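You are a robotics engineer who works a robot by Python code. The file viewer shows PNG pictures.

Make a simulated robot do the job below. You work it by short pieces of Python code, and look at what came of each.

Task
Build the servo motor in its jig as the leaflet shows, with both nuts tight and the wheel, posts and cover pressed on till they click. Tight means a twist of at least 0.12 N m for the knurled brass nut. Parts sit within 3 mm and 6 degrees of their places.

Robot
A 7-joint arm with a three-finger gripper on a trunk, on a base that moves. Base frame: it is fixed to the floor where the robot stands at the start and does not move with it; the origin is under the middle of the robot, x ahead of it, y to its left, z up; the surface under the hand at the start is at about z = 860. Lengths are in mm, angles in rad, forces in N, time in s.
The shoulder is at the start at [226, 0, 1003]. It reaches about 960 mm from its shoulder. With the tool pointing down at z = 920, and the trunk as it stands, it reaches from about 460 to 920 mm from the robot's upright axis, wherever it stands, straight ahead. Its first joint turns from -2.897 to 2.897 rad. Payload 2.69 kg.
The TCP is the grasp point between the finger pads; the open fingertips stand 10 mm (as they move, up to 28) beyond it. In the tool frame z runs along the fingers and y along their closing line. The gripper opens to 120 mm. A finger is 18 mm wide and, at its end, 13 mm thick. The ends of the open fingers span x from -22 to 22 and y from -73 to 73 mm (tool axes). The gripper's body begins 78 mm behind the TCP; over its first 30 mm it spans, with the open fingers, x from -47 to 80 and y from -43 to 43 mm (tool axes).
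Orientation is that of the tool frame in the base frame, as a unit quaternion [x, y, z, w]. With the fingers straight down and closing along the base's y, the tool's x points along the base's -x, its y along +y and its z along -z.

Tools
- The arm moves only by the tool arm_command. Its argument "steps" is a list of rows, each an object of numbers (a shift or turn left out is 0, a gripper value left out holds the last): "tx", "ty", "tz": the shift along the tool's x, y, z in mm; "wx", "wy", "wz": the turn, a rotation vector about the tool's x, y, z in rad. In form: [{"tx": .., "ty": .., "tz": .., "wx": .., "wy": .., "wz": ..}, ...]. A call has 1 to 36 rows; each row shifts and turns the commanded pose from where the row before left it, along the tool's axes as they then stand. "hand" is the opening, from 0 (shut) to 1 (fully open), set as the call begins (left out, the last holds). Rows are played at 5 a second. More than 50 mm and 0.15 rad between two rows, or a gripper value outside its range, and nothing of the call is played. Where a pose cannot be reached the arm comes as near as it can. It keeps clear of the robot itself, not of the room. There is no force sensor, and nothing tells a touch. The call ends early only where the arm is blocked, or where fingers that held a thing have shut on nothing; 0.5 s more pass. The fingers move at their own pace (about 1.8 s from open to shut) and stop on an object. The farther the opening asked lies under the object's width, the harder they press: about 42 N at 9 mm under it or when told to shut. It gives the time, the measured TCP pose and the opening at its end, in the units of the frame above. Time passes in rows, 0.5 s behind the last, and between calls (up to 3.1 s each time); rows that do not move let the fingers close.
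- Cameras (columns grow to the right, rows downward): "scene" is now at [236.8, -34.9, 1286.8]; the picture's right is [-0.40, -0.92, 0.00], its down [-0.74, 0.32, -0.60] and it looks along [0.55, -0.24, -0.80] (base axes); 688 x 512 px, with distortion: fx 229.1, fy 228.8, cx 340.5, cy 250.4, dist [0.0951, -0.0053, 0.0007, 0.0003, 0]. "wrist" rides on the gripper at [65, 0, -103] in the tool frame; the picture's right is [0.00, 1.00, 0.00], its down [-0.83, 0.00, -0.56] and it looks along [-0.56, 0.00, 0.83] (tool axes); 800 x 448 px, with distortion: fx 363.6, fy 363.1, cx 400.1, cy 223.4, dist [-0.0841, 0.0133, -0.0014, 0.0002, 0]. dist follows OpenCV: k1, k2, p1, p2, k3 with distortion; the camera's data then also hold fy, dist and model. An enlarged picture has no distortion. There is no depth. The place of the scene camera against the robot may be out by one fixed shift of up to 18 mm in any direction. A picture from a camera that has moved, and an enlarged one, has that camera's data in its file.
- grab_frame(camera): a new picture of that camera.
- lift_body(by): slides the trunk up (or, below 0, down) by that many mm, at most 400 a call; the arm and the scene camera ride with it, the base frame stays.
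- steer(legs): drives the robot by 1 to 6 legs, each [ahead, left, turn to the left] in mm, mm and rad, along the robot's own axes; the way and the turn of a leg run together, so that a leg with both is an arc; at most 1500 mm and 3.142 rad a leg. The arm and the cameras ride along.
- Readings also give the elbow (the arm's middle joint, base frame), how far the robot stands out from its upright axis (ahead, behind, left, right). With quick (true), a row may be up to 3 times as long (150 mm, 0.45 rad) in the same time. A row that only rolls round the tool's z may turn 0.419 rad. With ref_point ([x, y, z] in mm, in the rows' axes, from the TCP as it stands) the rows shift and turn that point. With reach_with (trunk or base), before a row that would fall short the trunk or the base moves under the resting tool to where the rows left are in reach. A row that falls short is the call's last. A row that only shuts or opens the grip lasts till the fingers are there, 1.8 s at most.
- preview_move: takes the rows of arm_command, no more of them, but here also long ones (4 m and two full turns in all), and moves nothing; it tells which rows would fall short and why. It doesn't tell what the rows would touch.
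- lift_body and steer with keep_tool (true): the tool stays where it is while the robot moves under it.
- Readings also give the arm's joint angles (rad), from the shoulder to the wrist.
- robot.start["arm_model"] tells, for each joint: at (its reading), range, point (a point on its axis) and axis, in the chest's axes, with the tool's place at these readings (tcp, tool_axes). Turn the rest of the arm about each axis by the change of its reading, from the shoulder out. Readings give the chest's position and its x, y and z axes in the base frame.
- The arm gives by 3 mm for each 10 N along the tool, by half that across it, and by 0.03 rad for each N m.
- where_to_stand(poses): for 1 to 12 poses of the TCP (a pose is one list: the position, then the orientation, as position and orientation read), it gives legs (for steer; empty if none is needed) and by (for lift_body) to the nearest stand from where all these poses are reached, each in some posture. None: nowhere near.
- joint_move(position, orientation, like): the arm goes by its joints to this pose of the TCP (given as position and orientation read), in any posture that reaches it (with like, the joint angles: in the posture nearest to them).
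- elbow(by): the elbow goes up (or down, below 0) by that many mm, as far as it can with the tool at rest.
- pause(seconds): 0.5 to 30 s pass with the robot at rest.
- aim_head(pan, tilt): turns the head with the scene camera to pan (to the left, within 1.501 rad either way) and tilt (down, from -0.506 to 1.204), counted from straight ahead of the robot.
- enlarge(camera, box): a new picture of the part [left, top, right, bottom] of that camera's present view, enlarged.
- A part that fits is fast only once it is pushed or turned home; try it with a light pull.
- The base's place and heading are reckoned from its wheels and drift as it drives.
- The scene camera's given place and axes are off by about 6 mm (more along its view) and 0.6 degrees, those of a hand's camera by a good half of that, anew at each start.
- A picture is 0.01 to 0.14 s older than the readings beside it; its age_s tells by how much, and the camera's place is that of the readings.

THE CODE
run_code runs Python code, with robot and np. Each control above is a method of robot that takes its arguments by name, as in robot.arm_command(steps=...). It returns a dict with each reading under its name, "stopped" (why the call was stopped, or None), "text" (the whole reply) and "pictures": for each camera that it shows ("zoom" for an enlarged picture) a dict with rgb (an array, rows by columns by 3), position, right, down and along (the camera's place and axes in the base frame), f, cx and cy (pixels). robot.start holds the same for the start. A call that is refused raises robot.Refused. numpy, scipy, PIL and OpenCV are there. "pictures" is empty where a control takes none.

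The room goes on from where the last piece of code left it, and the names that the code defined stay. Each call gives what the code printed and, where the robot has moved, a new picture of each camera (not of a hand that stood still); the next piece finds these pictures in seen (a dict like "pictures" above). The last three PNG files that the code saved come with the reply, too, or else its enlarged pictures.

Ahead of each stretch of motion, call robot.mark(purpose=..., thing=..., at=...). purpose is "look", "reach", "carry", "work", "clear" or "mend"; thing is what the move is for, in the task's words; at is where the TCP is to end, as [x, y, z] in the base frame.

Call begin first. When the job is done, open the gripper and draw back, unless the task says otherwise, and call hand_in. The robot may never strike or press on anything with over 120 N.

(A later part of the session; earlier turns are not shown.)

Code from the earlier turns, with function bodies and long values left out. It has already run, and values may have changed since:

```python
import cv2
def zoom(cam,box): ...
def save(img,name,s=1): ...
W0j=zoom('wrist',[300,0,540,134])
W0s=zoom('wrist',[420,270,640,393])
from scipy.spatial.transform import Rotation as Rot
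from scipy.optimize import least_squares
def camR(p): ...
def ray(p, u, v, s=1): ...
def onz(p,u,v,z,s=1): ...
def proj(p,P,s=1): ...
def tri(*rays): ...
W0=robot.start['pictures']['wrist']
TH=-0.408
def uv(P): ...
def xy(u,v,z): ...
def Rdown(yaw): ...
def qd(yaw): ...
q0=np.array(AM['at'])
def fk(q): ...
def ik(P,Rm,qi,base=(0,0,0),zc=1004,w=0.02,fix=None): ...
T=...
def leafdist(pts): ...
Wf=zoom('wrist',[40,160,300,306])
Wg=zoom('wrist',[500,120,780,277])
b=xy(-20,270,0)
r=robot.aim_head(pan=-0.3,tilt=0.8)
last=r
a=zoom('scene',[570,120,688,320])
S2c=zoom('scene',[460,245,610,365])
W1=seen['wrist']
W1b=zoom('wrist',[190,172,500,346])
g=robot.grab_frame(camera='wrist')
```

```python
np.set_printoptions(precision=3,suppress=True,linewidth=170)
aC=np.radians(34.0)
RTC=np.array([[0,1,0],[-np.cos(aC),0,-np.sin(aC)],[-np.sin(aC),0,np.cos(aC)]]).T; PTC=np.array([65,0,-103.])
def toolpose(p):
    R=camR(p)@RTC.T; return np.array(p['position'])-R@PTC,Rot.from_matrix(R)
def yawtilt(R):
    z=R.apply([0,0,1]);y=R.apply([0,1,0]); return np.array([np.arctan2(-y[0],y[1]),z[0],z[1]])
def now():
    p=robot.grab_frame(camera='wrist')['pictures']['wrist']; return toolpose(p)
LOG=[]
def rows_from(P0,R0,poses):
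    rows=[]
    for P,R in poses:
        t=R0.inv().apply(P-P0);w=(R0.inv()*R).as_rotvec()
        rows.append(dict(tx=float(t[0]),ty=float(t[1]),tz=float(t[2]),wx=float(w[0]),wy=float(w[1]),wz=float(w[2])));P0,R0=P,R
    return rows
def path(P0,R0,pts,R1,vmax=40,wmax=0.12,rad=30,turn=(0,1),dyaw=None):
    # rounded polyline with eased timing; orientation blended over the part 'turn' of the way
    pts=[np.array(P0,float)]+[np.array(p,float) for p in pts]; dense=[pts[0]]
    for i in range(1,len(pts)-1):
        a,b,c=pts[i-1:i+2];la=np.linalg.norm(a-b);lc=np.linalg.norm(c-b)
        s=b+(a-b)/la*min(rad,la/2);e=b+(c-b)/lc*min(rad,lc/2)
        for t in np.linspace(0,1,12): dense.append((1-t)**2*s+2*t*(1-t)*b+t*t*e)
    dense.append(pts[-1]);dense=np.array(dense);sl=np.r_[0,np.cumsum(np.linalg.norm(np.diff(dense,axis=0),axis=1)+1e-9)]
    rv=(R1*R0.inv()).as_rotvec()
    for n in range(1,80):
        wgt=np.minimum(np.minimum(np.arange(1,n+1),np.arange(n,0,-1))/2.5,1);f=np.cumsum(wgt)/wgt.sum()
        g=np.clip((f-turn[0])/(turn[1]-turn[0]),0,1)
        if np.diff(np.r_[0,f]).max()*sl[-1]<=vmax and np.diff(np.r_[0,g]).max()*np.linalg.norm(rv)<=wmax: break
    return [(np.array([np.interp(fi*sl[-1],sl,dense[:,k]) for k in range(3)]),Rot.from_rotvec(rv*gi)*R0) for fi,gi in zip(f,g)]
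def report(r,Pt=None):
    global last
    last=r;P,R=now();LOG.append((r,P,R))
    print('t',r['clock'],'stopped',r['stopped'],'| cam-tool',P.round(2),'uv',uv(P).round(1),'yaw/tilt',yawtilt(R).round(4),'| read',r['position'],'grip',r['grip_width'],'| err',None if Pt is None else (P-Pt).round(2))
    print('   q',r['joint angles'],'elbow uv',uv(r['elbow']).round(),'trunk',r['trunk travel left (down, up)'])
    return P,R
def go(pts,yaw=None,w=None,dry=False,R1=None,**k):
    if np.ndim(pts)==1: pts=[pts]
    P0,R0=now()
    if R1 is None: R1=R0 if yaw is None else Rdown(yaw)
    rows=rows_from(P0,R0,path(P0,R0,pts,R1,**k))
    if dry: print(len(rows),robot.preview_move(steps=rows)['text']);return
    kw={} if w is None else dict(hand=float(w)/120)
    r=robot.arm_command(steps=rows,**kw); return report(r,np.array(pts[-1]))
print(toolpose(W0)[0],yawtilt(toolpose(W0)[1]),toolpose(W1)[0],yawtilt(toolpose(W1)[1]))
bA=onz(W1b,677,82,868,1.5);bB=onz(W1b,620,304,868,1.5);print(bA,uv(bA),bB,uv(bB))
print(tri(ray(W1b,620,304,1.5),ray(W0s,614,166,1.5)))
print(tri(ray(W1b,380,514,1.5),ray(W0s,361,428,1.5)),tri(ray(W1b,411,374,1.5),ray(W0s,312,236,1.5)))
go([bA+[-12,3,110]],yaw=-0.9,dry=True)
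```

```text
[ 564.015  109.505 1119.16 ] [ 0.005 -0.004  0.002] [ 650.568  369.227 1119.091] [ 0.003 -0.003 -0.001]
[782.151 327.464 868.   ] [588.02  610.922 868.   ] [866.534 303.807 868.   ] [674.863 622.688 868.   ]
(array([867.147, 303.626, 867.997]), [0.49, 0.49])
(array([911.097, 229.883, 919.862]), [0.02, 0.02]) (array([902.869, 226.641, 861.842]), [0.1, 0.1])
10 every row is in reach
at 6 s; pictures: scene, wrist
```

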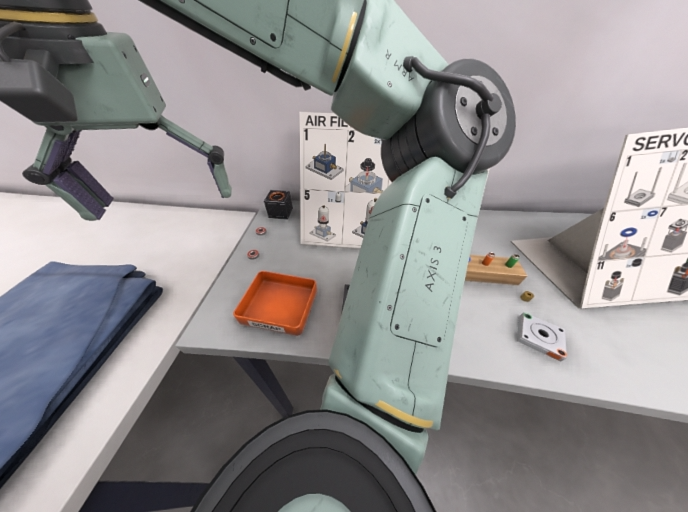

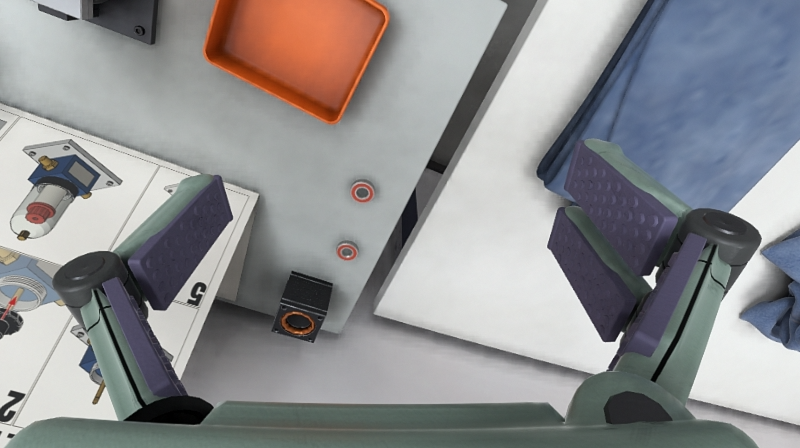

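```python
go([bA+[-8,2,105]],yaw=-0.8,w=48)
W2=robot.grab_frame(camera='wrist')['pictures']['wrist']
print(last['text'])
```

```text
t 8.1 stopped None | cam-tool [775.48 328.27 976.04] uv [581.6 609.  976. ] yaw/tilt [-0.8   -0.002  0.006] | read [774.2, 327.2, 974.5] grip 47.7 | err [ 1.33 -1.2   3.04]
   q [0.819, 1.95, -1.33, 1.772, -1.145, 1.714, -1.307] elbow uv [ 505.  259. 1146.] trunk [-580.0, 33.0]
clock: 8.1
position: [774.2, 327.2, 974.5]
orientation: [0.392, 0.92, 0.001, -0.001]
grip_width: 47.7
joint angles: [0.819, 1.95, -1.33, 1.772, -1.145, 1.714, -1.307]
elbow: [566.4, 37.3, 1145.8]
joints allow a turn about the tool's z of: [4.363, -1.745]
trunk travel left (down, up): [-580.0, 33.0]
robot x, y, heading: [87.4, 259.1, 0.0]
stands out: [737.0, 306.0, 306.0, 306.0]
chest position: [212.0, 259.9, 1002.9]
chest axes: [[1.0, -0.0019, -0.0001], [0.0019, 1.0, 0.0001], [0.0001, -0.0001, 1.0]]
head pan, tilt: [-0.3, 0.801]
at 8 s; pictures: scene, wrist
```

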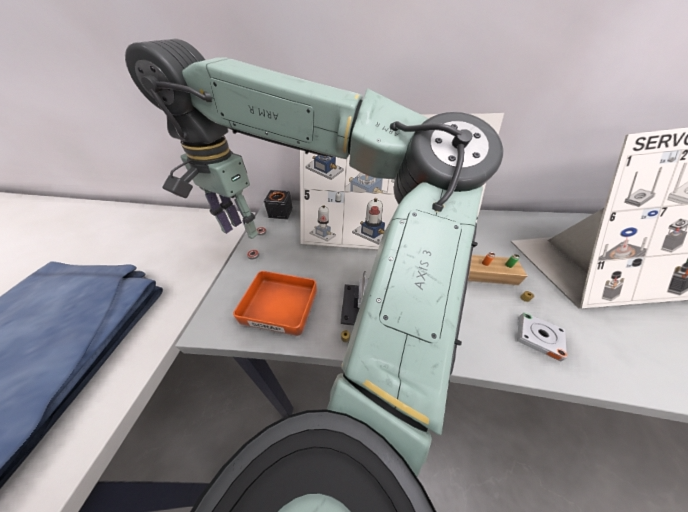

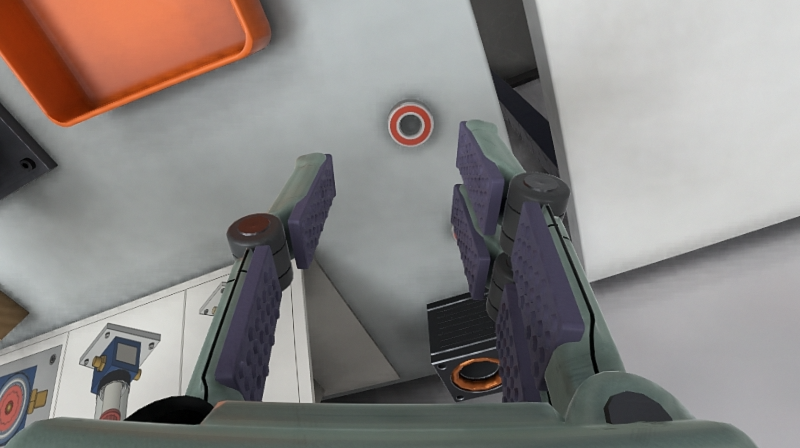

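```python
def fkr(r):
    p,R,_=fk(np.array(r['joint angles']));A=np.array(r['chest axes']).T
    return np.array(r['chest position'])+A@p,Rot.from_matrix(A@R)
for r in (robot.start,last):
    P,R=fkr(r);print(P,yawtilt(R).round(4),r['position'],yawtilt(Rot.from_quat(r['orientation'])).round(4))
def zoomat(cam,P,wd,ref=None):
    ref=ref or robot.grab_frame(camera=cam)['pictures'][cam]
    c=proj(ref,P)[0];H,Wd=ref['rgb'].shape[:2];h=wd*H/Wd
    l=np.clip(c[0]-wd/2,0,Wd-wd);t=np.clip(c[1]-h/2,0,H-h)
    return zoom(cam,[round(l),round(t),round(l+wd),round(t+h)])
W2b=zoomat('wrist',bA,134); save(W2b['rgb'],'a.png')
W2f=zoom('wrist',[270,105,530,251]); save(W2f['rgb'],'b.png',1.5)
S3g=zoom('scene',[150,140,320,267]); save(S3g['rgb'],'c.png',1.5)
def redring(p,near=None):
    im=p['rgb'].astype(float);m=((im[...,0]-im[...,1])>55)&((im[...,0]-im[...,2])>55)
    cs,h=cv2.findContours(m.astype(np.uint8),cv2.RETR_CCOMP,cv2.CHAIN_APPROX_NONE)
    idx=[i for i in range(len(cs)) if h[0][i][3]<0 and len(cs[i])>40]
    i=max(idx,key=lambda i:len(cs[i])) if near is None else min(idx,key=lambda i:np.linalg.norm(cs[i][:,0].mean(0)-near))
    return cs[i][:,0].astype(float)
def circ(P):
    P=np.array(P)[:,:2];c=P.mean(0)
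    s=least_squares(lambda x:np.linalg.norm(P-x[:2],axis=1)-x[2],[c[0],c[1],np.linalg.norm(P-c,axis=1).mean()],loss='soft_l1',f_scale=0.1);return s.x,np.median(np.abs(s.fun))
def onzs(p,pts,z,s=1): return np.array([onz(p,u,v,z,s) for u,v in pts])
for z in (866,868,870,872):
    print(z,circ(onzs(W2b,redring(W2b),z)),circ(onzs(W1b,redring(W1b,np.array([677,82])/1.5),z)))
```

```text
[ 563.038  110.172 1121.91 ] [-0.     0.001  0.002] [562.9, 109.9, 1119.9] [-0.  0.  0.]
[772.945 327.705 974.328] [-0.806 -0.002  0.001] [774.2, 327.2, 974.5] [-0.806 -0.001  0.003]
866 (array([785.175, 327.517,  12.194]), np.float64(0.023111218206326)) (array([783.772, 327.006,  11.706]), np.float64(0.11966542950823111))
868 (array([784.662, 327.955,  12.079]), np.float64(0.022894766048510817)) (array([782.661, 327.242,  11.64 ]), np.float64(0.11903412739796515))
870 (array([784.149, 328.394,  11.965]), np.float64(0.022678300867111645)) (array([781.55 , 327.479,  11.574]), np.float64(0.11840262013317293))
872 (array([783.635, 328.832,  11.851]), np.float64(0.02246182301129629)) (array([780.439, 327.715,  11.509]), np.float64(0.11777090550624791))
at 8 s; pictures: a.png, b.png, c.png
```

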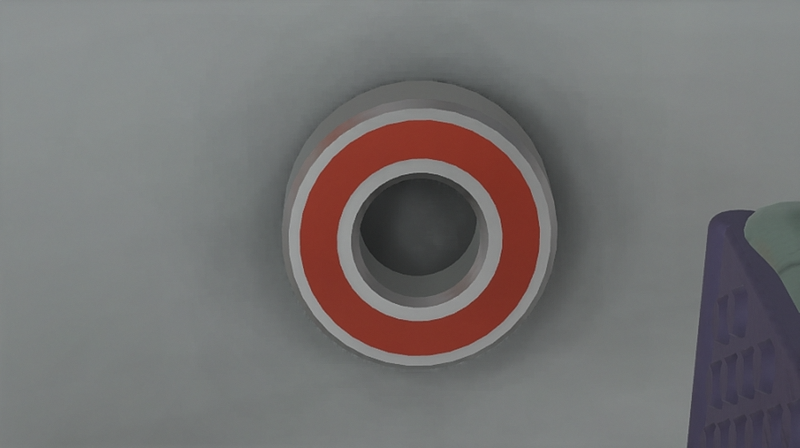

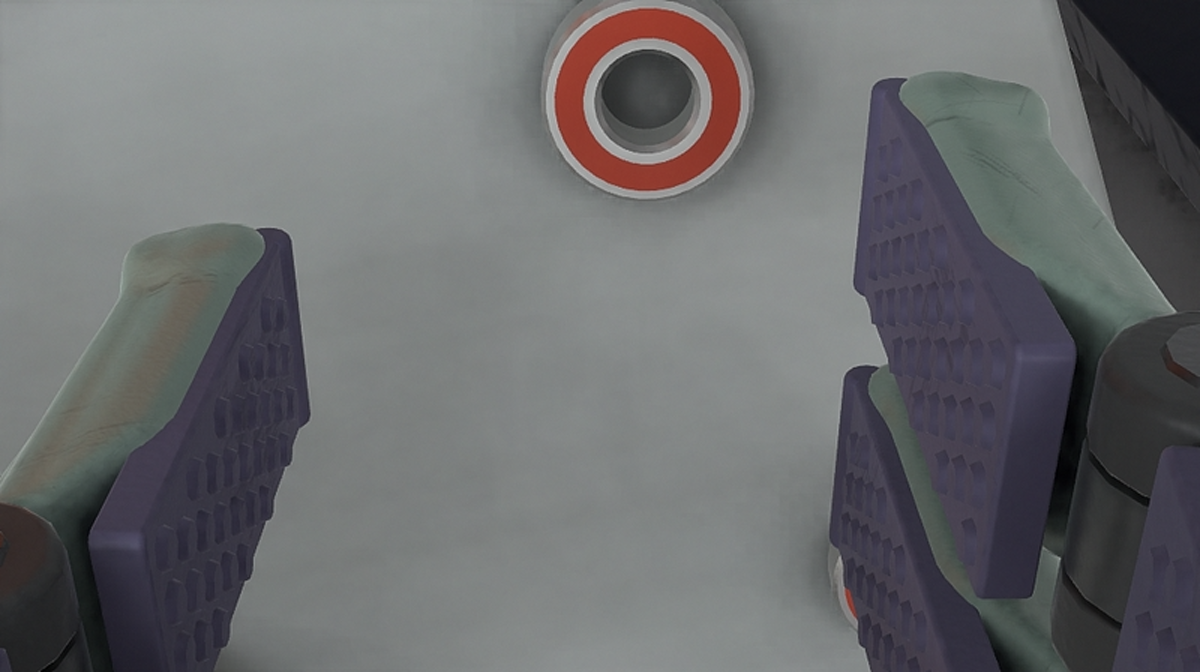

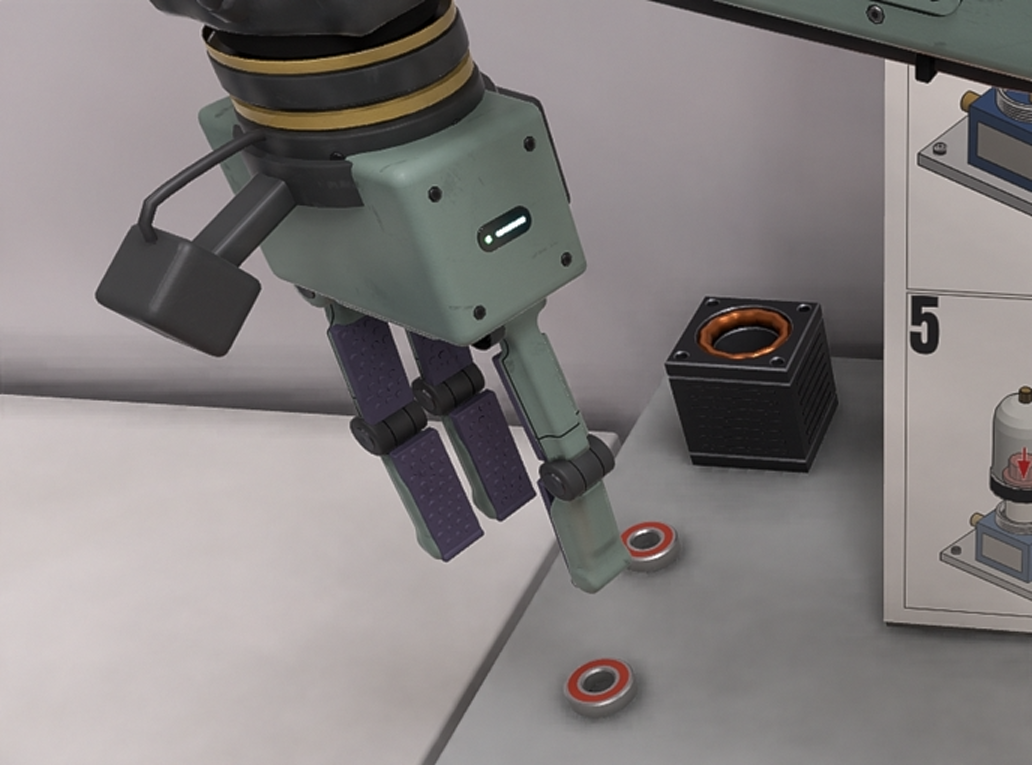

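```python
def nrm(p,u,v,s=1):
    o,d=ray(p,u,v,s);c=camR(p).T@d;return c[:2]/c[2]
FO=[]  # (key,w,side,finger centre,edge sign,top,normalized xy)
def addF(key,w,p,s,lst):
    for side,fc,e,top,u,v in lst: FO.append((key,w,side,fc,e,top,nrm(p,u,v,s)))
addF(0,120.2,Wf,1,[(-1,0,1,0,574,59),(-1,0,-1,0,611,181),(-1,0,1,1,325,312),(-1,0,-1,1,405,442)])
addF(0,120.2,Wg,1,[(1,1,1,0,201,78),(1,1,-1,0,166,201),(1,1,1,1,438,281),(1,1,-1,1,372,429),(1,-1,1,0,151,251),(1,-1,-1,0,122,354)])
addF(1,47.7,W2f,1.5,[(-1,0,1,0,291,231),(-1,0,-1,0,311,422),(-1,0,1,1,143,540),(1,1,1,0,873,81),(1,1,-1,0,853,290),(1,1,1,1,1015,350),(1,1,-1,1,975,598),(1,-1,1,0,845,370),(1,-1,-1,0,829,543)])
def fres(x):
    Rc=RTC@Rot.from_rotvec(x[3:6]).as_matrix();pc=PTC+x[:3];e=[]
    for key,w,side,fc,ed,top,n in FO:
        zt=[10,x[6]][key];P=np.array([fc*x[9]+ed*x[8],side*(w/2+x[10]+top*x[11]),zt-top*x[7]]);c=Rc.T@(P-pc);e+=list((c[:2]/c[2]-n)/0.002)
    return np.r_[e,x[:3]/3,x[3:6]/0.006,(x[9]-13)/0.3,x[10]/0.5,x[11]/0.5]
s=least_squares(fres,np.r_[np.zeros(6),27,38,9,13,0,0]);print(s.x.round(4),np.sqrt(np.diag(np.linalg.inv(s.jac.T@s.jac))).round(4),s.fun.round(1))
```

```text
[-0.523  2.273  0.837  0.002  0.001 -0.    27.885 46.61   8.762 13.06   0.228  1.585] [0.346 0.341 0.541 0.003 0.003 0.001 0.248 0.359 0.065 0.101 0.175 0.164] [-0.2  1.9 -0.4 -0.4  1.6 -3.1 -0.1  2.   0.   0.6 -0.1 -0.2  3.6 -1.4 -2.7  1.3 -0.2  1.5  0.3 -1.8 -0.8  1.4 -0.7 -1.6 -0.2  0.5 -0.4  0.8 -0.  -1.7 -0.7  0.  -0.5
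  1.  -0.1  1.   0.1 -1.8 -0.2  0.8  0.3  0.4  0.1 -0.1  0.2  0.5  3.2]
at 8 s; pictures: none, as the robot has not moved
```

```python
CAL=s.x[:6].copy()
def fuse(r,p):
    P1,R1=toolpose(p);R2=Rot.from_quat(r['orientation']);P3,R3=fkr(r)
    return (P1+np.array(r['position'])+P3)/3,Rot.concatenate([R1,R2,R3]).mean()
def cor(p,pose):
    P,R=pose;q=dict(p);Rm=R.as_matrix()@RTC@Rot.from_rotvec(CAL[3:6]).as_matrix()
    q['position']=P+R.apply(PTC+CAL[:3]);q['right'],q['down'],q['along']=Rm.T;return q
r2=last;ps2=fuse(last,W2)
ps1=(np.array([650.7,368.6,1120.0]),Rdown(0.001))
for z in (866,868,870,872):
    print(z,circ(onzs(cor(W2b,ps2),redring(W2b),z))[0],circ(onzs(cor(W1b,ps1),redring(W1b,np.array([677,82])/1.5),z))[0])
def now():
    return fuse(last,robot.grab_frame(camera='wrist')['pictures']['wrist'])
def report(r,Pt=None):
    global last
    last=r;p=robot.grab_frame(camera='wrist')['pictures']['wrist'];P,R=fuse(r,p);LOG.append((r,p))
    Pc,Rc=toolpose(p);Pf,Rf=fkr(r)
    print('#',len(LOG)-1,'t',r['clock'],'stopped',r['stopped'],'| P',P.round(2),'uv',uv(P).round(1),'yaw/tilt',yawtilt(R).round(4),'grip',r['grip_width'],'| err',None if Pt is None else (P-Pt).round(2))
    print('   fk',Pf.round(2),yawtilt(Rf).round(4),'read-fk',(r['position']-Pf).round(1),'cam-fk',(Pc-Pf).round(1),'q',r['joint angles'],'trunk',r['trunk travel left (down, up)'][1])
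    return P,R
LOG.clear();LOG.append((r2,W2))
c=circ(onzs(cor(W2b,ps2),redring(W2b),869))[0]
YD=TH-np.pi/4
go([[c[0],c[1],912]],yaw=YD,vmax=25)
ps3=now();W3b=zoomat('wrist',[c[0],c[1],868],134);save(W3b['rgb'],'a.png',1.5)
for z in (866,868,870,872):
    print(z,circ(onzs(cor(W2b,ps2),redring(W2b),z))[0],circ(onzs(cor(W3b,ps3),redring(W3b),z))[0])
S4=zoomat('scene',[c[0],c[1],880],115);save(S4['rgb'],'b.png',1.5)
```

```text
866 [785.158 328.753  12.074] [784.387 328.769  11.708]
868 [784.648 329.195  11.96 ] [783.274 329.005  11.643]
870 [784.138 329.636  11.846] [782.161 329.241  11.577]
872 [783.628 330.077  11.732] [781.048 329.477  11.511]
# 1 t 9.5 stopped None | P [783.55 330.08 911.97] uv [588.3 613.9 912. ] yaw/tilt [-1.189 -0.001 -0.004] grip 47.7 | err [-0.84  0.66 -0.03]
   fk [782.87 330.24 911.48] [-1.189 -0.002 -0.006] read-fk [0.8 0.4 1.4] cam-fk [ 1.2 -0.8  0. ] q [0.808, 1.923, -1.466, 1.819, -1.206, 1.587, -0.923] trunk 33.0
866 [785.158 328.753  12.074] [783.659 328.995  12.071]
868 [784.648 329.195  11.96 ] [783.362 329.835  11.908]
870 [784.138 329.636  11.846] [783.065 330.675  11.744]
872 [783.628 330.077  11.732] [782.768 331.516  11.581]
at 9 s; pictures: scene, wrist, a.png, b.png
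```

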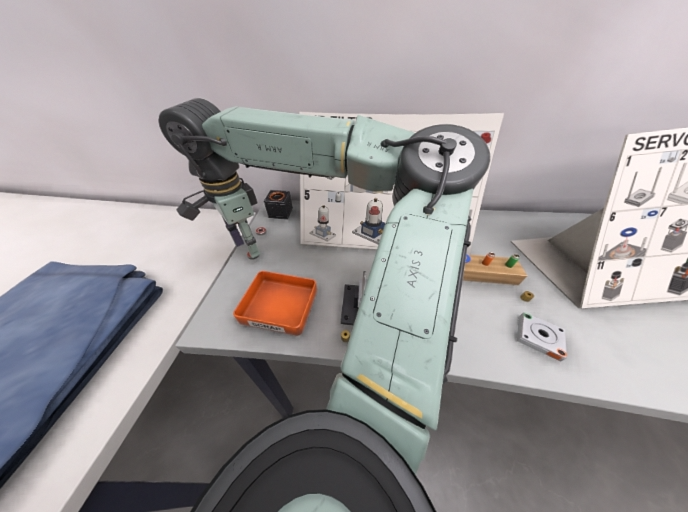

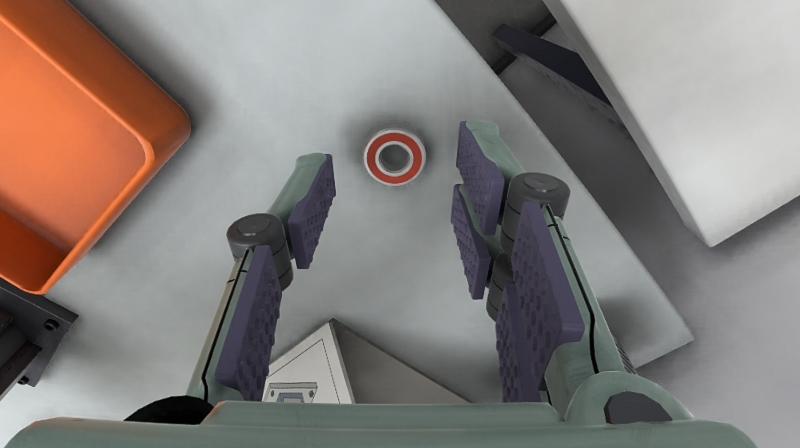

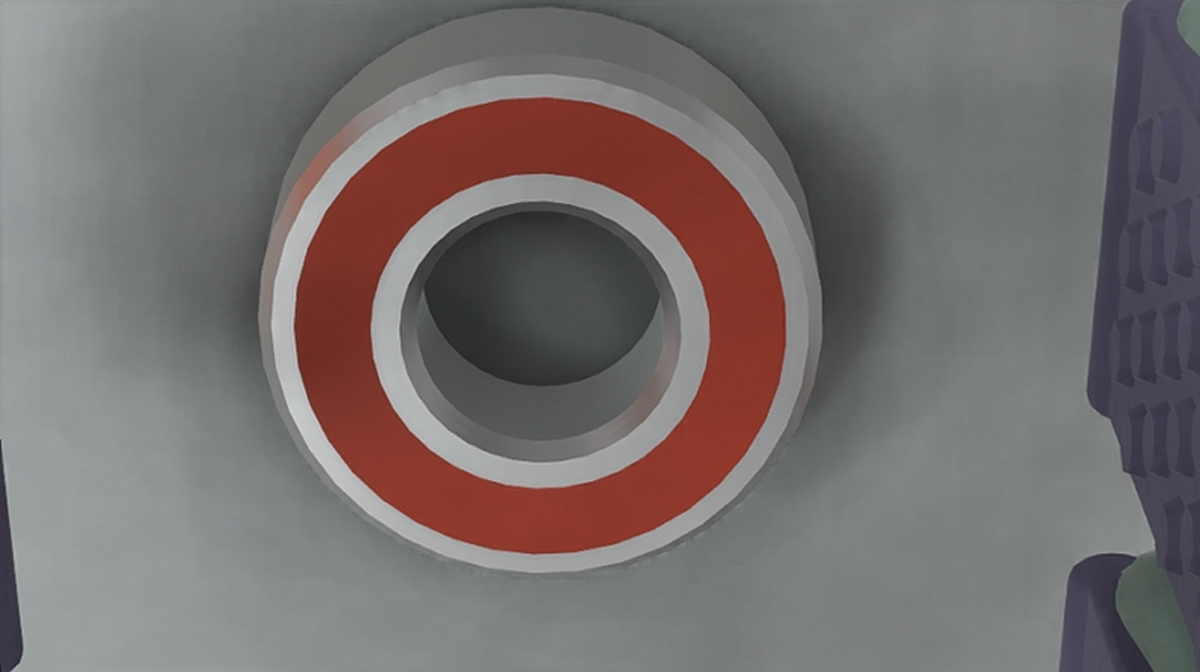

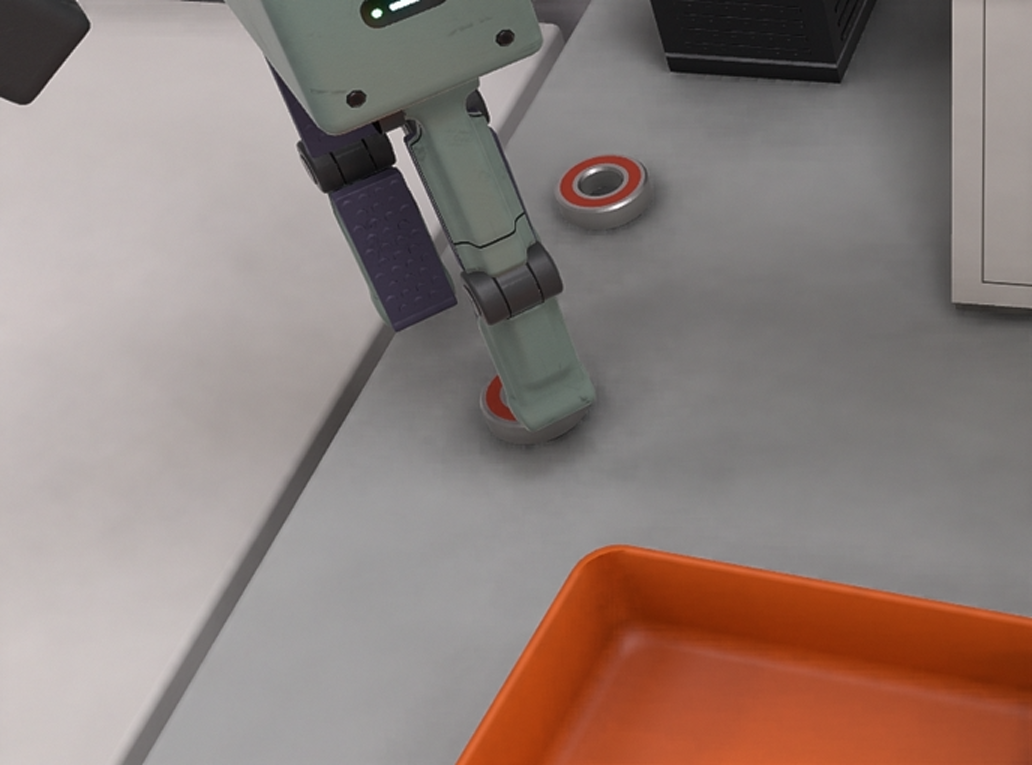

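```python
def grip(w,n=1):
    r=robot.arm_command(steps=[dict(tz=0.0)]*n,hand=float(w)/120); return report(r)
print('settled cam pose',toolpose(W3b)[0],yawtilt(toolpose(W3b)[1]),toolpose(seen['wrist'])[0],yawtilt(toolpose(seen['wrist'])[1]))
go([[783.6,329.3,890.0]],yaw=YD,w=38,vmax=12)
grip(22)
ps4=now();W4b=zoomat('wrist',[783.6,329.3,867],170);save(W4b['rgb'],'a.png',1.5)
PT0=(np.zeros(3),Rot.identity())
for z in (21,22,23,24,25): print(z,circ(onzs(cor(W4b,PT0),redring(W4b),z))[0])
S4=zoomat('scene',[c[0],c[1],880],115);save(S4['rgb'],'b.png',1.5)
```

```text
settled cam pose [784.086 329.397 911.523] [-1.186 -0.001 -0.002] [784.086 329.397 911.523] [-1.186 -0.001 -0.002]
# 2 t 10.2 stopped None | P [784.75 327.65 889.34] uv [590.3 612.1 889.3] yaw/tilt [-1.198  0.002  0.004] grip 37.4 | err [ 1.15 -1.65 -0.66]
   fk [783.85 327.2  889.83] [-1.201  0.002  0.003] read-fk [ 0.9  0.7 -1. ] cam-fk [ 1.7  0.6 -0.4] q [0.819, 1.895, -1.496, 1.843, -1.239, 1.55, -0.909] trunk 33.0
# 3 t 11.0 stopped None | P [784.69 327.64 889.41] uv [590.3 612.1 889.4] yaw/tilt [-1.198  0.002  0.004] grip 27.1 | err None
   fk [783.85 327.18 889.82] [-1.201  0.002  0.003] read-fk [ 0.8  0.7 -0.9] cam-fk [ 1.7  0.7 -0.3] q [0.819, 1.895, -1.496, 1.843, -1.239, 1.55, -0.909] trunk 33.0
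21 [ 1.923  0.705 10.771]
22 [ 1.413  0.693 10.859]
23 [ 0.903  0.681 10.947]
24 [ 0.394  0.669 11.035]
25 [-0.116  0.657 11.122]
at 11 s; pictures: scene, wrist, a.png, b.png
```

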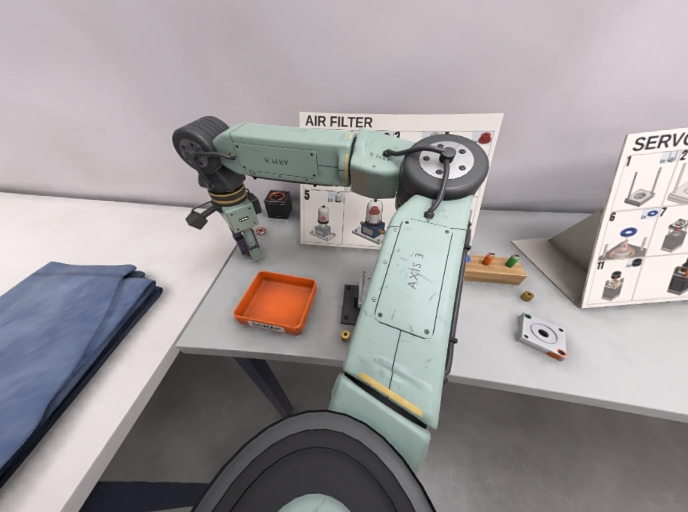

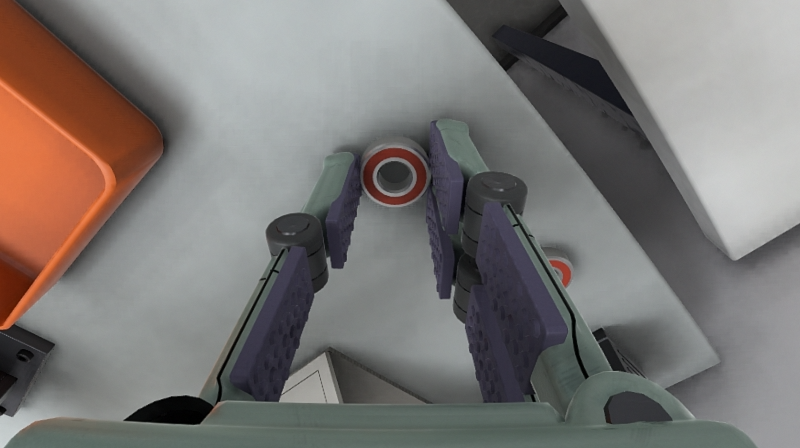

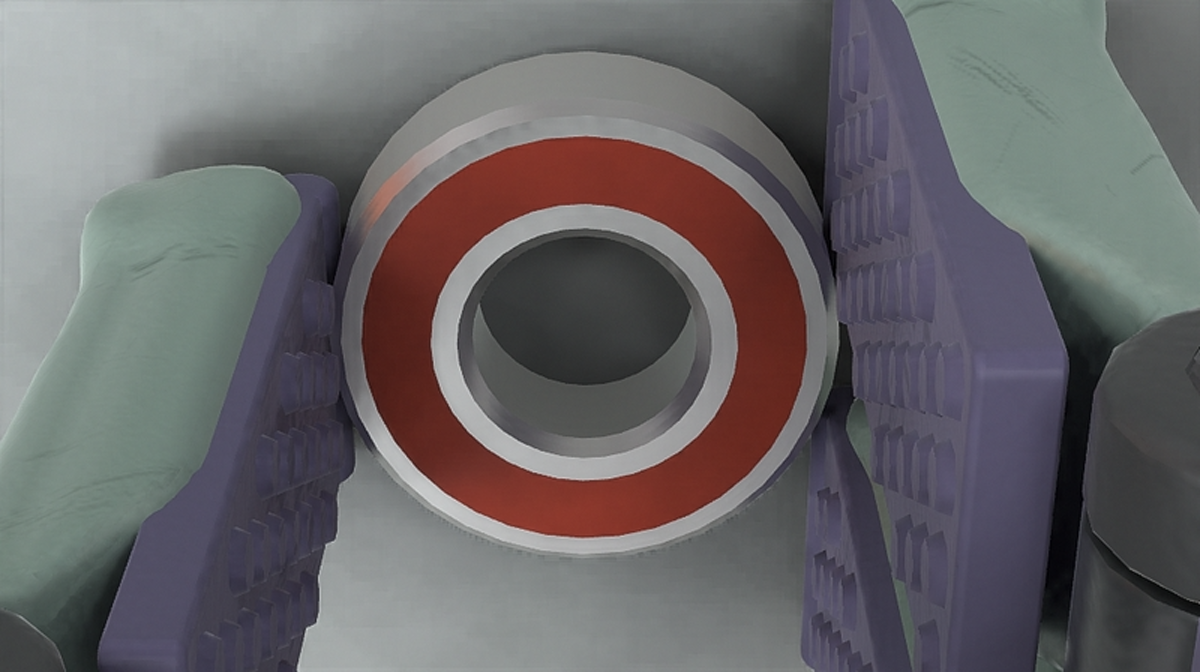

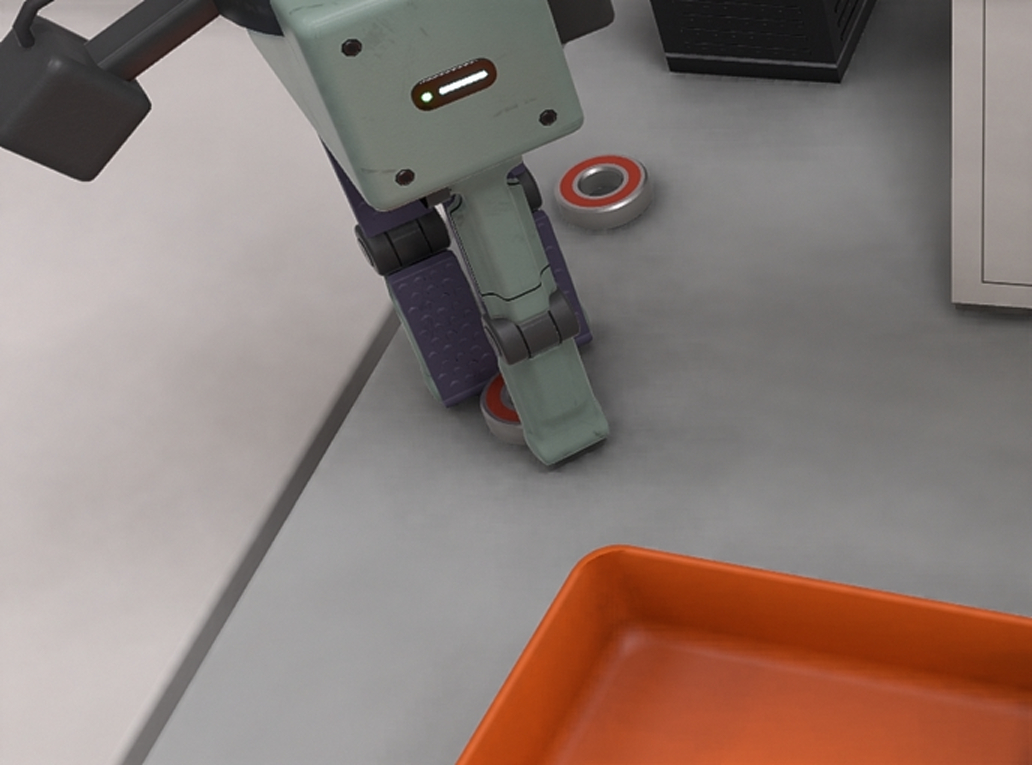

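```python
def redring(p,near=None):
    im=cv2.GaussianBlur(p['rgb'].astype(np.float32),(0,0),0.8);m=(im[...,0]>1.45*im[...,1])&(im[...,0]>1.45*im[...,2])&(im[...,0]>35)
    cs,h=cv2.findContours(m.astype(np.uint8),cv2.RETR_CCOMP,cv2.CHAIN_APPROX_NONE)
    idx=[i for i in range(len(cs)) if h[0][i][3]<0 and len(cs[i])>40]
    i=max(idx,key=lambda i:len(cs[i])) if near is None else min(idx,key=lambda i:np.linalg.norm(cs[i][:,0].mean(0)-near))
    return cs[i][:,0].astype(float)
for z in (21,22,23,24,25): print(z,circ(onzs(cor(W4b,PT0),redring(W4b),z)))
for z in (864,866,868):
    print(z,circ(onzs(cor(W2b,ps2),redring(W2b),z))[0],circ(onzs(cor(W3b,ps3),redring(W3b),z))[0],circ(onzs(cor(W4b,ps4),redring(W4b),z))[0])
def compose(C,A,B): # apply the relative move A->B to C
    return C[0]+C[1].apply(A[1].inv().apply(B[0]-A[0])),C[1]*A[1].inv()*B[1]
C=(np.array([650.3,369.3,1120.0]),Rdown(0.0019))
for A,B,M in [(toolpose(W1),(bA+[-8,2,105],Rdown(-0.8)),ps2),(ps2,(np.array([c[0],c[1],912]),Rdown(YD)),ps3),(ps3,(np.array([783.6,329.3,890]),Rdown(YD)),ps4)]:
    C=compose(C,A,B);print(C[0],yawtilt(C[1]).round(4),'meas-cmd',M[0]-C[0],(yawtilt(M[1])-yawtilt(C[1])).round(4))
```

```text
21 (array([ 2.624,  0.289, 11.875]), np.float64(0.020058477258308116))
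22 (array([ 2.122,  0.273, 11.972]), np.float64(0.02022008914987694))
23 (array([ 1.62 ,  0.256, 12.068]), np.float64(0.020381681041154565))
24 (array([ 1.118,  0.24 , 12.165]), np.float64(0.02054325322935746))
25 (array([ 0.616,  0.224, 12.261]), np.float64(0.02070480561125443))
864 [785.682 328.313  12.244] [783.953 328.159  12.269] [784.796 328.208  12.291]
866 [785.172 328.754  12.129] [783.656 328.999  12.105] [784.456 329.146  12.099]
868 [784.662 329.195  12.014] [783.359 329.839  11.941] [784.117 330.084  11.906]
[774.317 329.504 974.286] [-0.801  0.003  0.001] meas-cmd [-0.11  -1.779  0.67 ] [-0.003 -0.005  0.003]
[784.807 331.053 911.376] [-1.19   0.005 -0.003] meas-cmd [-1.256 -0.973  0.59 ] [ 0.002 -0.006 -0.001]
[784.978 330.295 889.409] [-1.195  0.006  0.001] meas-cmd [-0.29  -2.652 -0.001] [-0.003 -0.004  0.003]
at 11 s; pictures: none, as the robot has not moved
```

```python
ps0=(np.array([563.3,109.9,1119.8]),Rdown(0.001))
def uvs(P): return np.array([uv(p) for p in P])
for z in (908,911,914):
    F=onzs(cor(W0j,ps0),[(683,303),(359,150),(245,486),(542,613)],z,1.5);print(z,F.mean(0),uv(F.mean(0)),np.linalg.norm(F-np.roll(F,1,0),axis=1))
for z in (996,1000): print(uvs(onzs(cor(W0j,ps0),[(679,449),(221,635)],z,1.5)))
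CMD=(np.array([784.45,328.5,889.7]),Rot.from_rotvec([0.002,-0.001,0])*Rdown(-1.196))
def go(pts,yaw=None,w=None,dry=False,R1=None,hold=0,**k):
    global CMD
    if np.ndim(pts)==1: pts=[pts]
    P0,R0=CMD
    if R1 is None: R1=R0 if yaw is None else Rdown(yaw)
    ps=path(P0,R0,pts,R1,**k);ps=[CMD]*hold+ps;rows=rows_from(P0,R0,ps)
    pv=robot.preview_move(steps=rows)['text']
    if dry or 'every row is in reach' not in pv: print('NOT MOVED',len(rows),pv);return
    kw={} if w is None else dict(hand=float(w)/120)
    r=robot.arm_command(steps=rows,**kw);CMD=ps[-1]
    if r['stopped']: print(r['text'])
    return report(r,CMD[0])
J=np.array([561.0,103.0,910.0])
robot.mark(purpose='carry',thing='first bearing',at=[561,103,939])
go([[784.4,328.5,950],[690,235,1042],[561,103,1042]],yaw=YD,rad=70)
ps5=now();W5=zoomat('wrist',J,230);save(W5['rgb'],'a.png',1.5)
S5=zoomat('scene',J+[0,0,50],150);save(S5['rgb'],'b.png',1.5)
```

```text
908 [563.636 104.65  908.   ] [475.848 319.696 908.   ] [57.924 58.349 57.539 58.203]
911 [563.017 104.721 911.   ] [475.251 319.516 911.   ] [57.371 57.792 56.989 57.647]
914 [562.397 104.792 914.   ] [474.655 319.336 914.   ] [56.817 57.234 56.439 57.091]
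[[452.828 342.669 996.   ]
 [499.083 296.774 996.   ]]
[[ 452.13   341.928 1000.   ]
 [ 497.566  296.846 1000.   ]]
# 4 t 14.0 stopped None | P [ 562.05  105.47 1042.46] uv [ 474.1  319.8 1042.5] yaw/tilt [-1.198  0.005 -0.003] grip 27.1 | err [1.05 2.47 0.46]
   fk [ 561.49  105.41 1042.51] [-1.199  0.005 -0.003] read-fk [ 0.7 -0.2  0.4] cam-fk [ 1.   0.4 -0.6] q [1.761, 1.908, -0.881, 2.162, -0.88, 1.888, -1.306] trunk 33.0
at 14 s; pictures: scene, wrist, a.png, b.png
```

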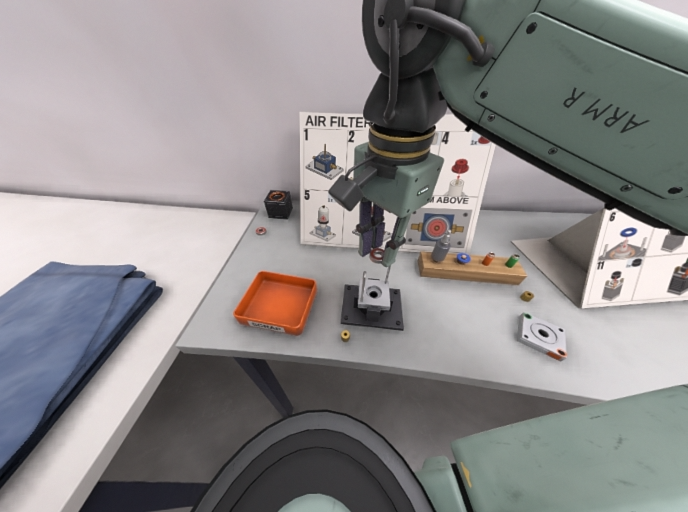

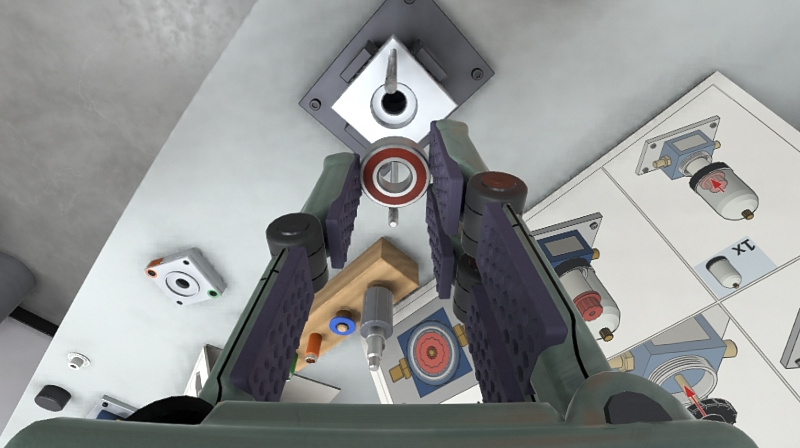

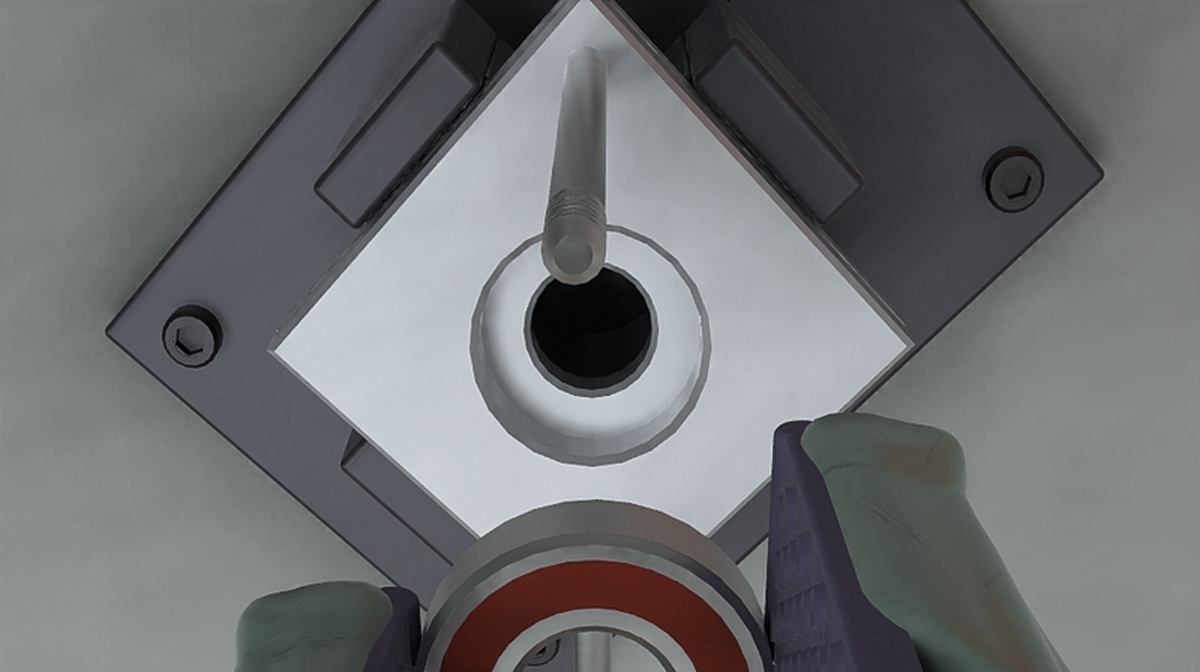

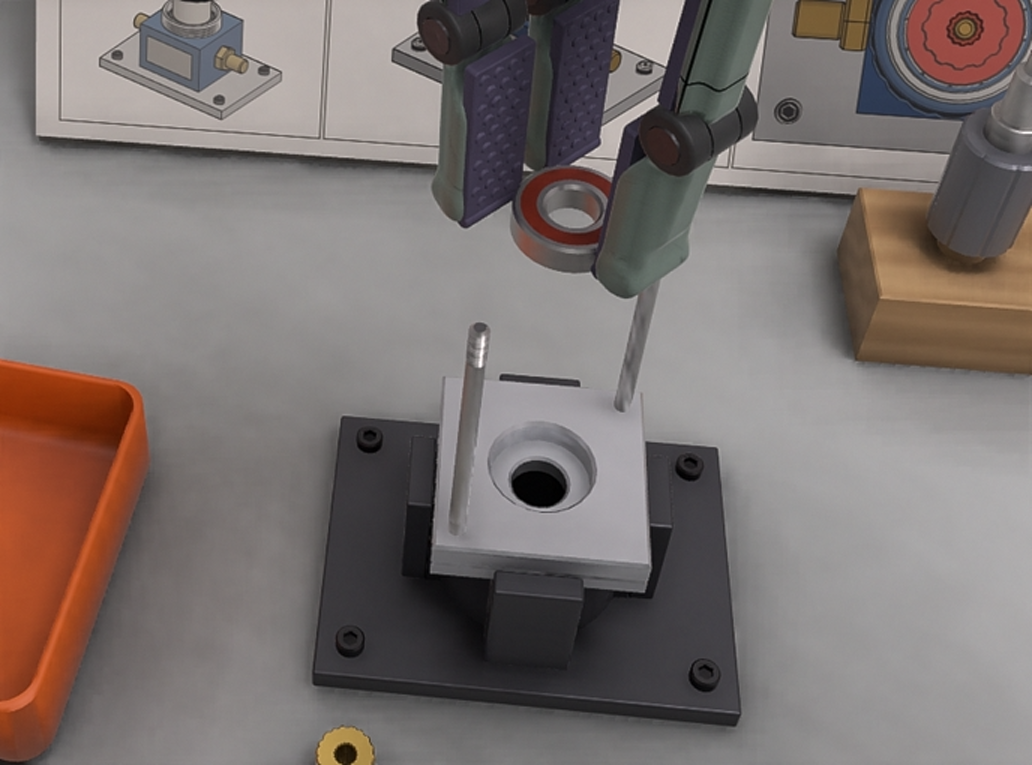

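```python
W5full=seen['wrist']
W5r=zoom('wrist',[235,235,485,375]);save(W5r['rgb'],'a.png',1.5)
W5c=zoom('wrist',[110,232,270,322]);save(W5c['rgb'],'b.png',1)
W5t=zoom('wrist',[300,130,490,236]);save(W5t['rgb'],'c.png',1)
W5w=zoom('wrist',[10,340,154,421])
S5r=zoom('scene',[410,220,540,317])
w5=cor(W5,ps5);w0=cor(W0j,ps0)
pk=[(470,345),(711,345),(591,465),(505,262),(676,260),(506,430),(676,430),(620,227)]
for z in (906,908,910,912):
    F=onzs(w5,[(270,350),(915,345)],z,1.5);print(z,F.mean(0),np.linalg.norm(F[0]-F[1])/2**.5,circ(onzs(w5,pk,z,1.5)))
print('rod',tri(ray(w5,573,254,1.5),ray(w0,679,449,1.5)))
print('NR',tri(ray(w5,270,350,1.5),ray(w0,359,150,1.5)),'FL',tri(ray(w5,915,345,1.5),ray(w0,542,613,1.5)))
for z in (862,865,868): print(z,np.linalg.norm(np.diff(onzs(w5,[(190,337),(1014,180)],z+3,1.5),axis=0)),np.linalg.norm(np.diff(onzs(w0,[(273,31),(618,614)],z+3,1.5),axis=0)))
for z in (23,24,25): print(z,circ(onzs(cor(W5t,PT0),redring(W5t),z)))
```

```text
906 [562.569 101.568 906.   ] 59.1588154701978 (array([562.421, 101.322,  15.548]), np.float64(0.052666923303930524))
908 [562.381 102.115 908.   ] 58.66236005629016 (array([562.235, 101.87 ,  15.417]), np.float64(0.052280724651611266))
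910 [562.194 102.661 910.   ] 58.16590464238253 (array([562.049, 102.419,  15.286]), np.float64(0.051894003226186314))
912 [562.006 103.207 912.   ] 57.66944922847488 (array([561.863, 102.967,  15.156]), np.float64(0.05150677476534948))
rod (array([ 549.693,  134.132, 1003.807]), [0.11, 0.11])
NR (array([524.751,  90.077, 918.222]), [0.22, 0.22]) FL (array([598.202, 119.671, 918.447]), [0.02, 0.02])
862 124.16230101520871 123.67213819823657
865 122.82877488385213 122.6327690600042
868 121.49524875249554 121.59339992177182
23 (array([ 1.627,  0.245, 12.037]), np.float64(0.02296645718238821))
24 (array([ 1.125,  0.228, 12.133]), np.float64(0.02314877958222894))
25 (array([ 0.623,  0.212, 12.229]), np.float64(0.023331078436546804))
at 14 s; pictures: a.png, b.png, c.png
```

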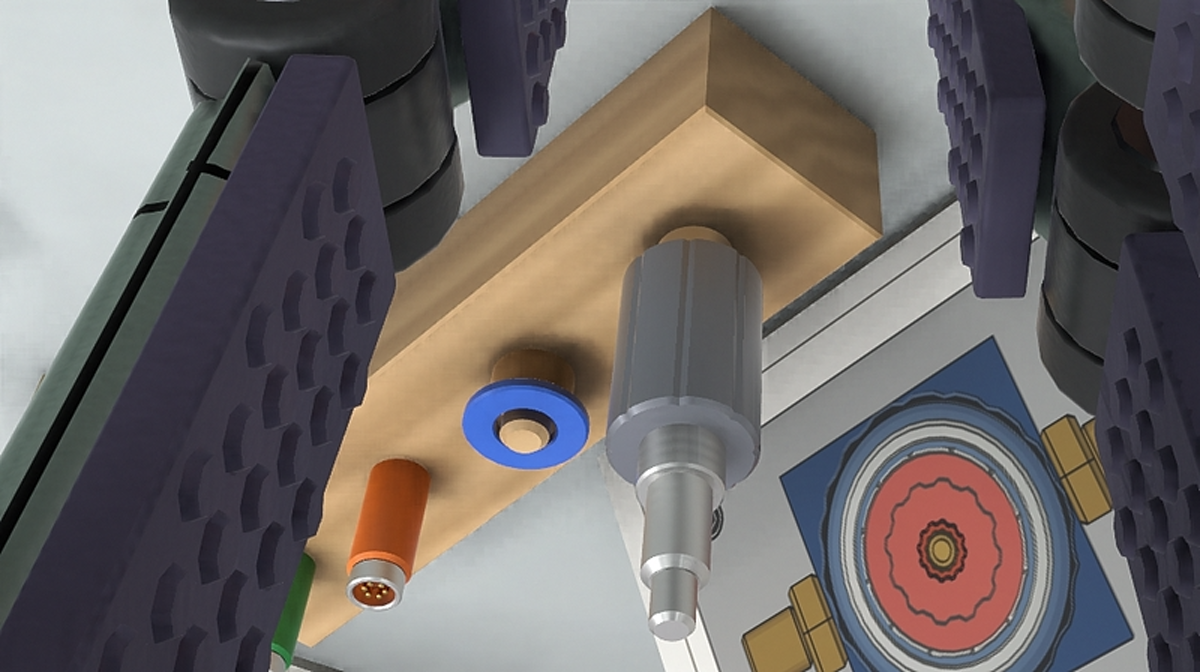

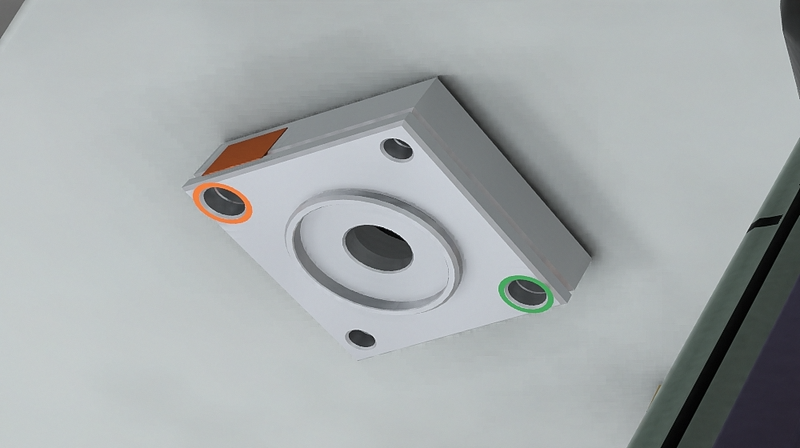

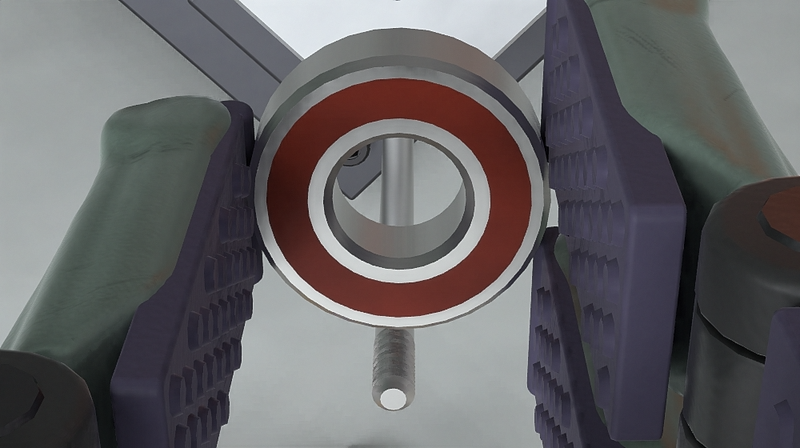

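```python
go([[561.2,100.7,960]],vmax=25)
ps6=now();W6=zoomat('wrist',[562,103,915],270);save(W6['rgb'],'a.png',1.5)
S6=zoomat('scene',J+[0,0,30],115);save(S6['rgb'],'b.png',1.5)
```

```text
# 5 t 15.3 stopped None | P [562.03 100.98 960.6 ] uv [475.8 315.7 960.6] yaw/tilt [-1.199  0.005 -0.003] grip 27.1 | err [0.83 0.28 0.6 ]
   fk [561.59 101.28 960.87] [-1.2    0.005 -0.005] read-fk [ 0.7 -0.6 -0.3] cam-fk [ 0.6 -0.3 -0.5] q [1.826, 1.857, -1.052, 2.32, -1.011, 1.726, -1.328] trunk 33.0
at 15 s; pictures: scene, wrist, a.png, b.png
```

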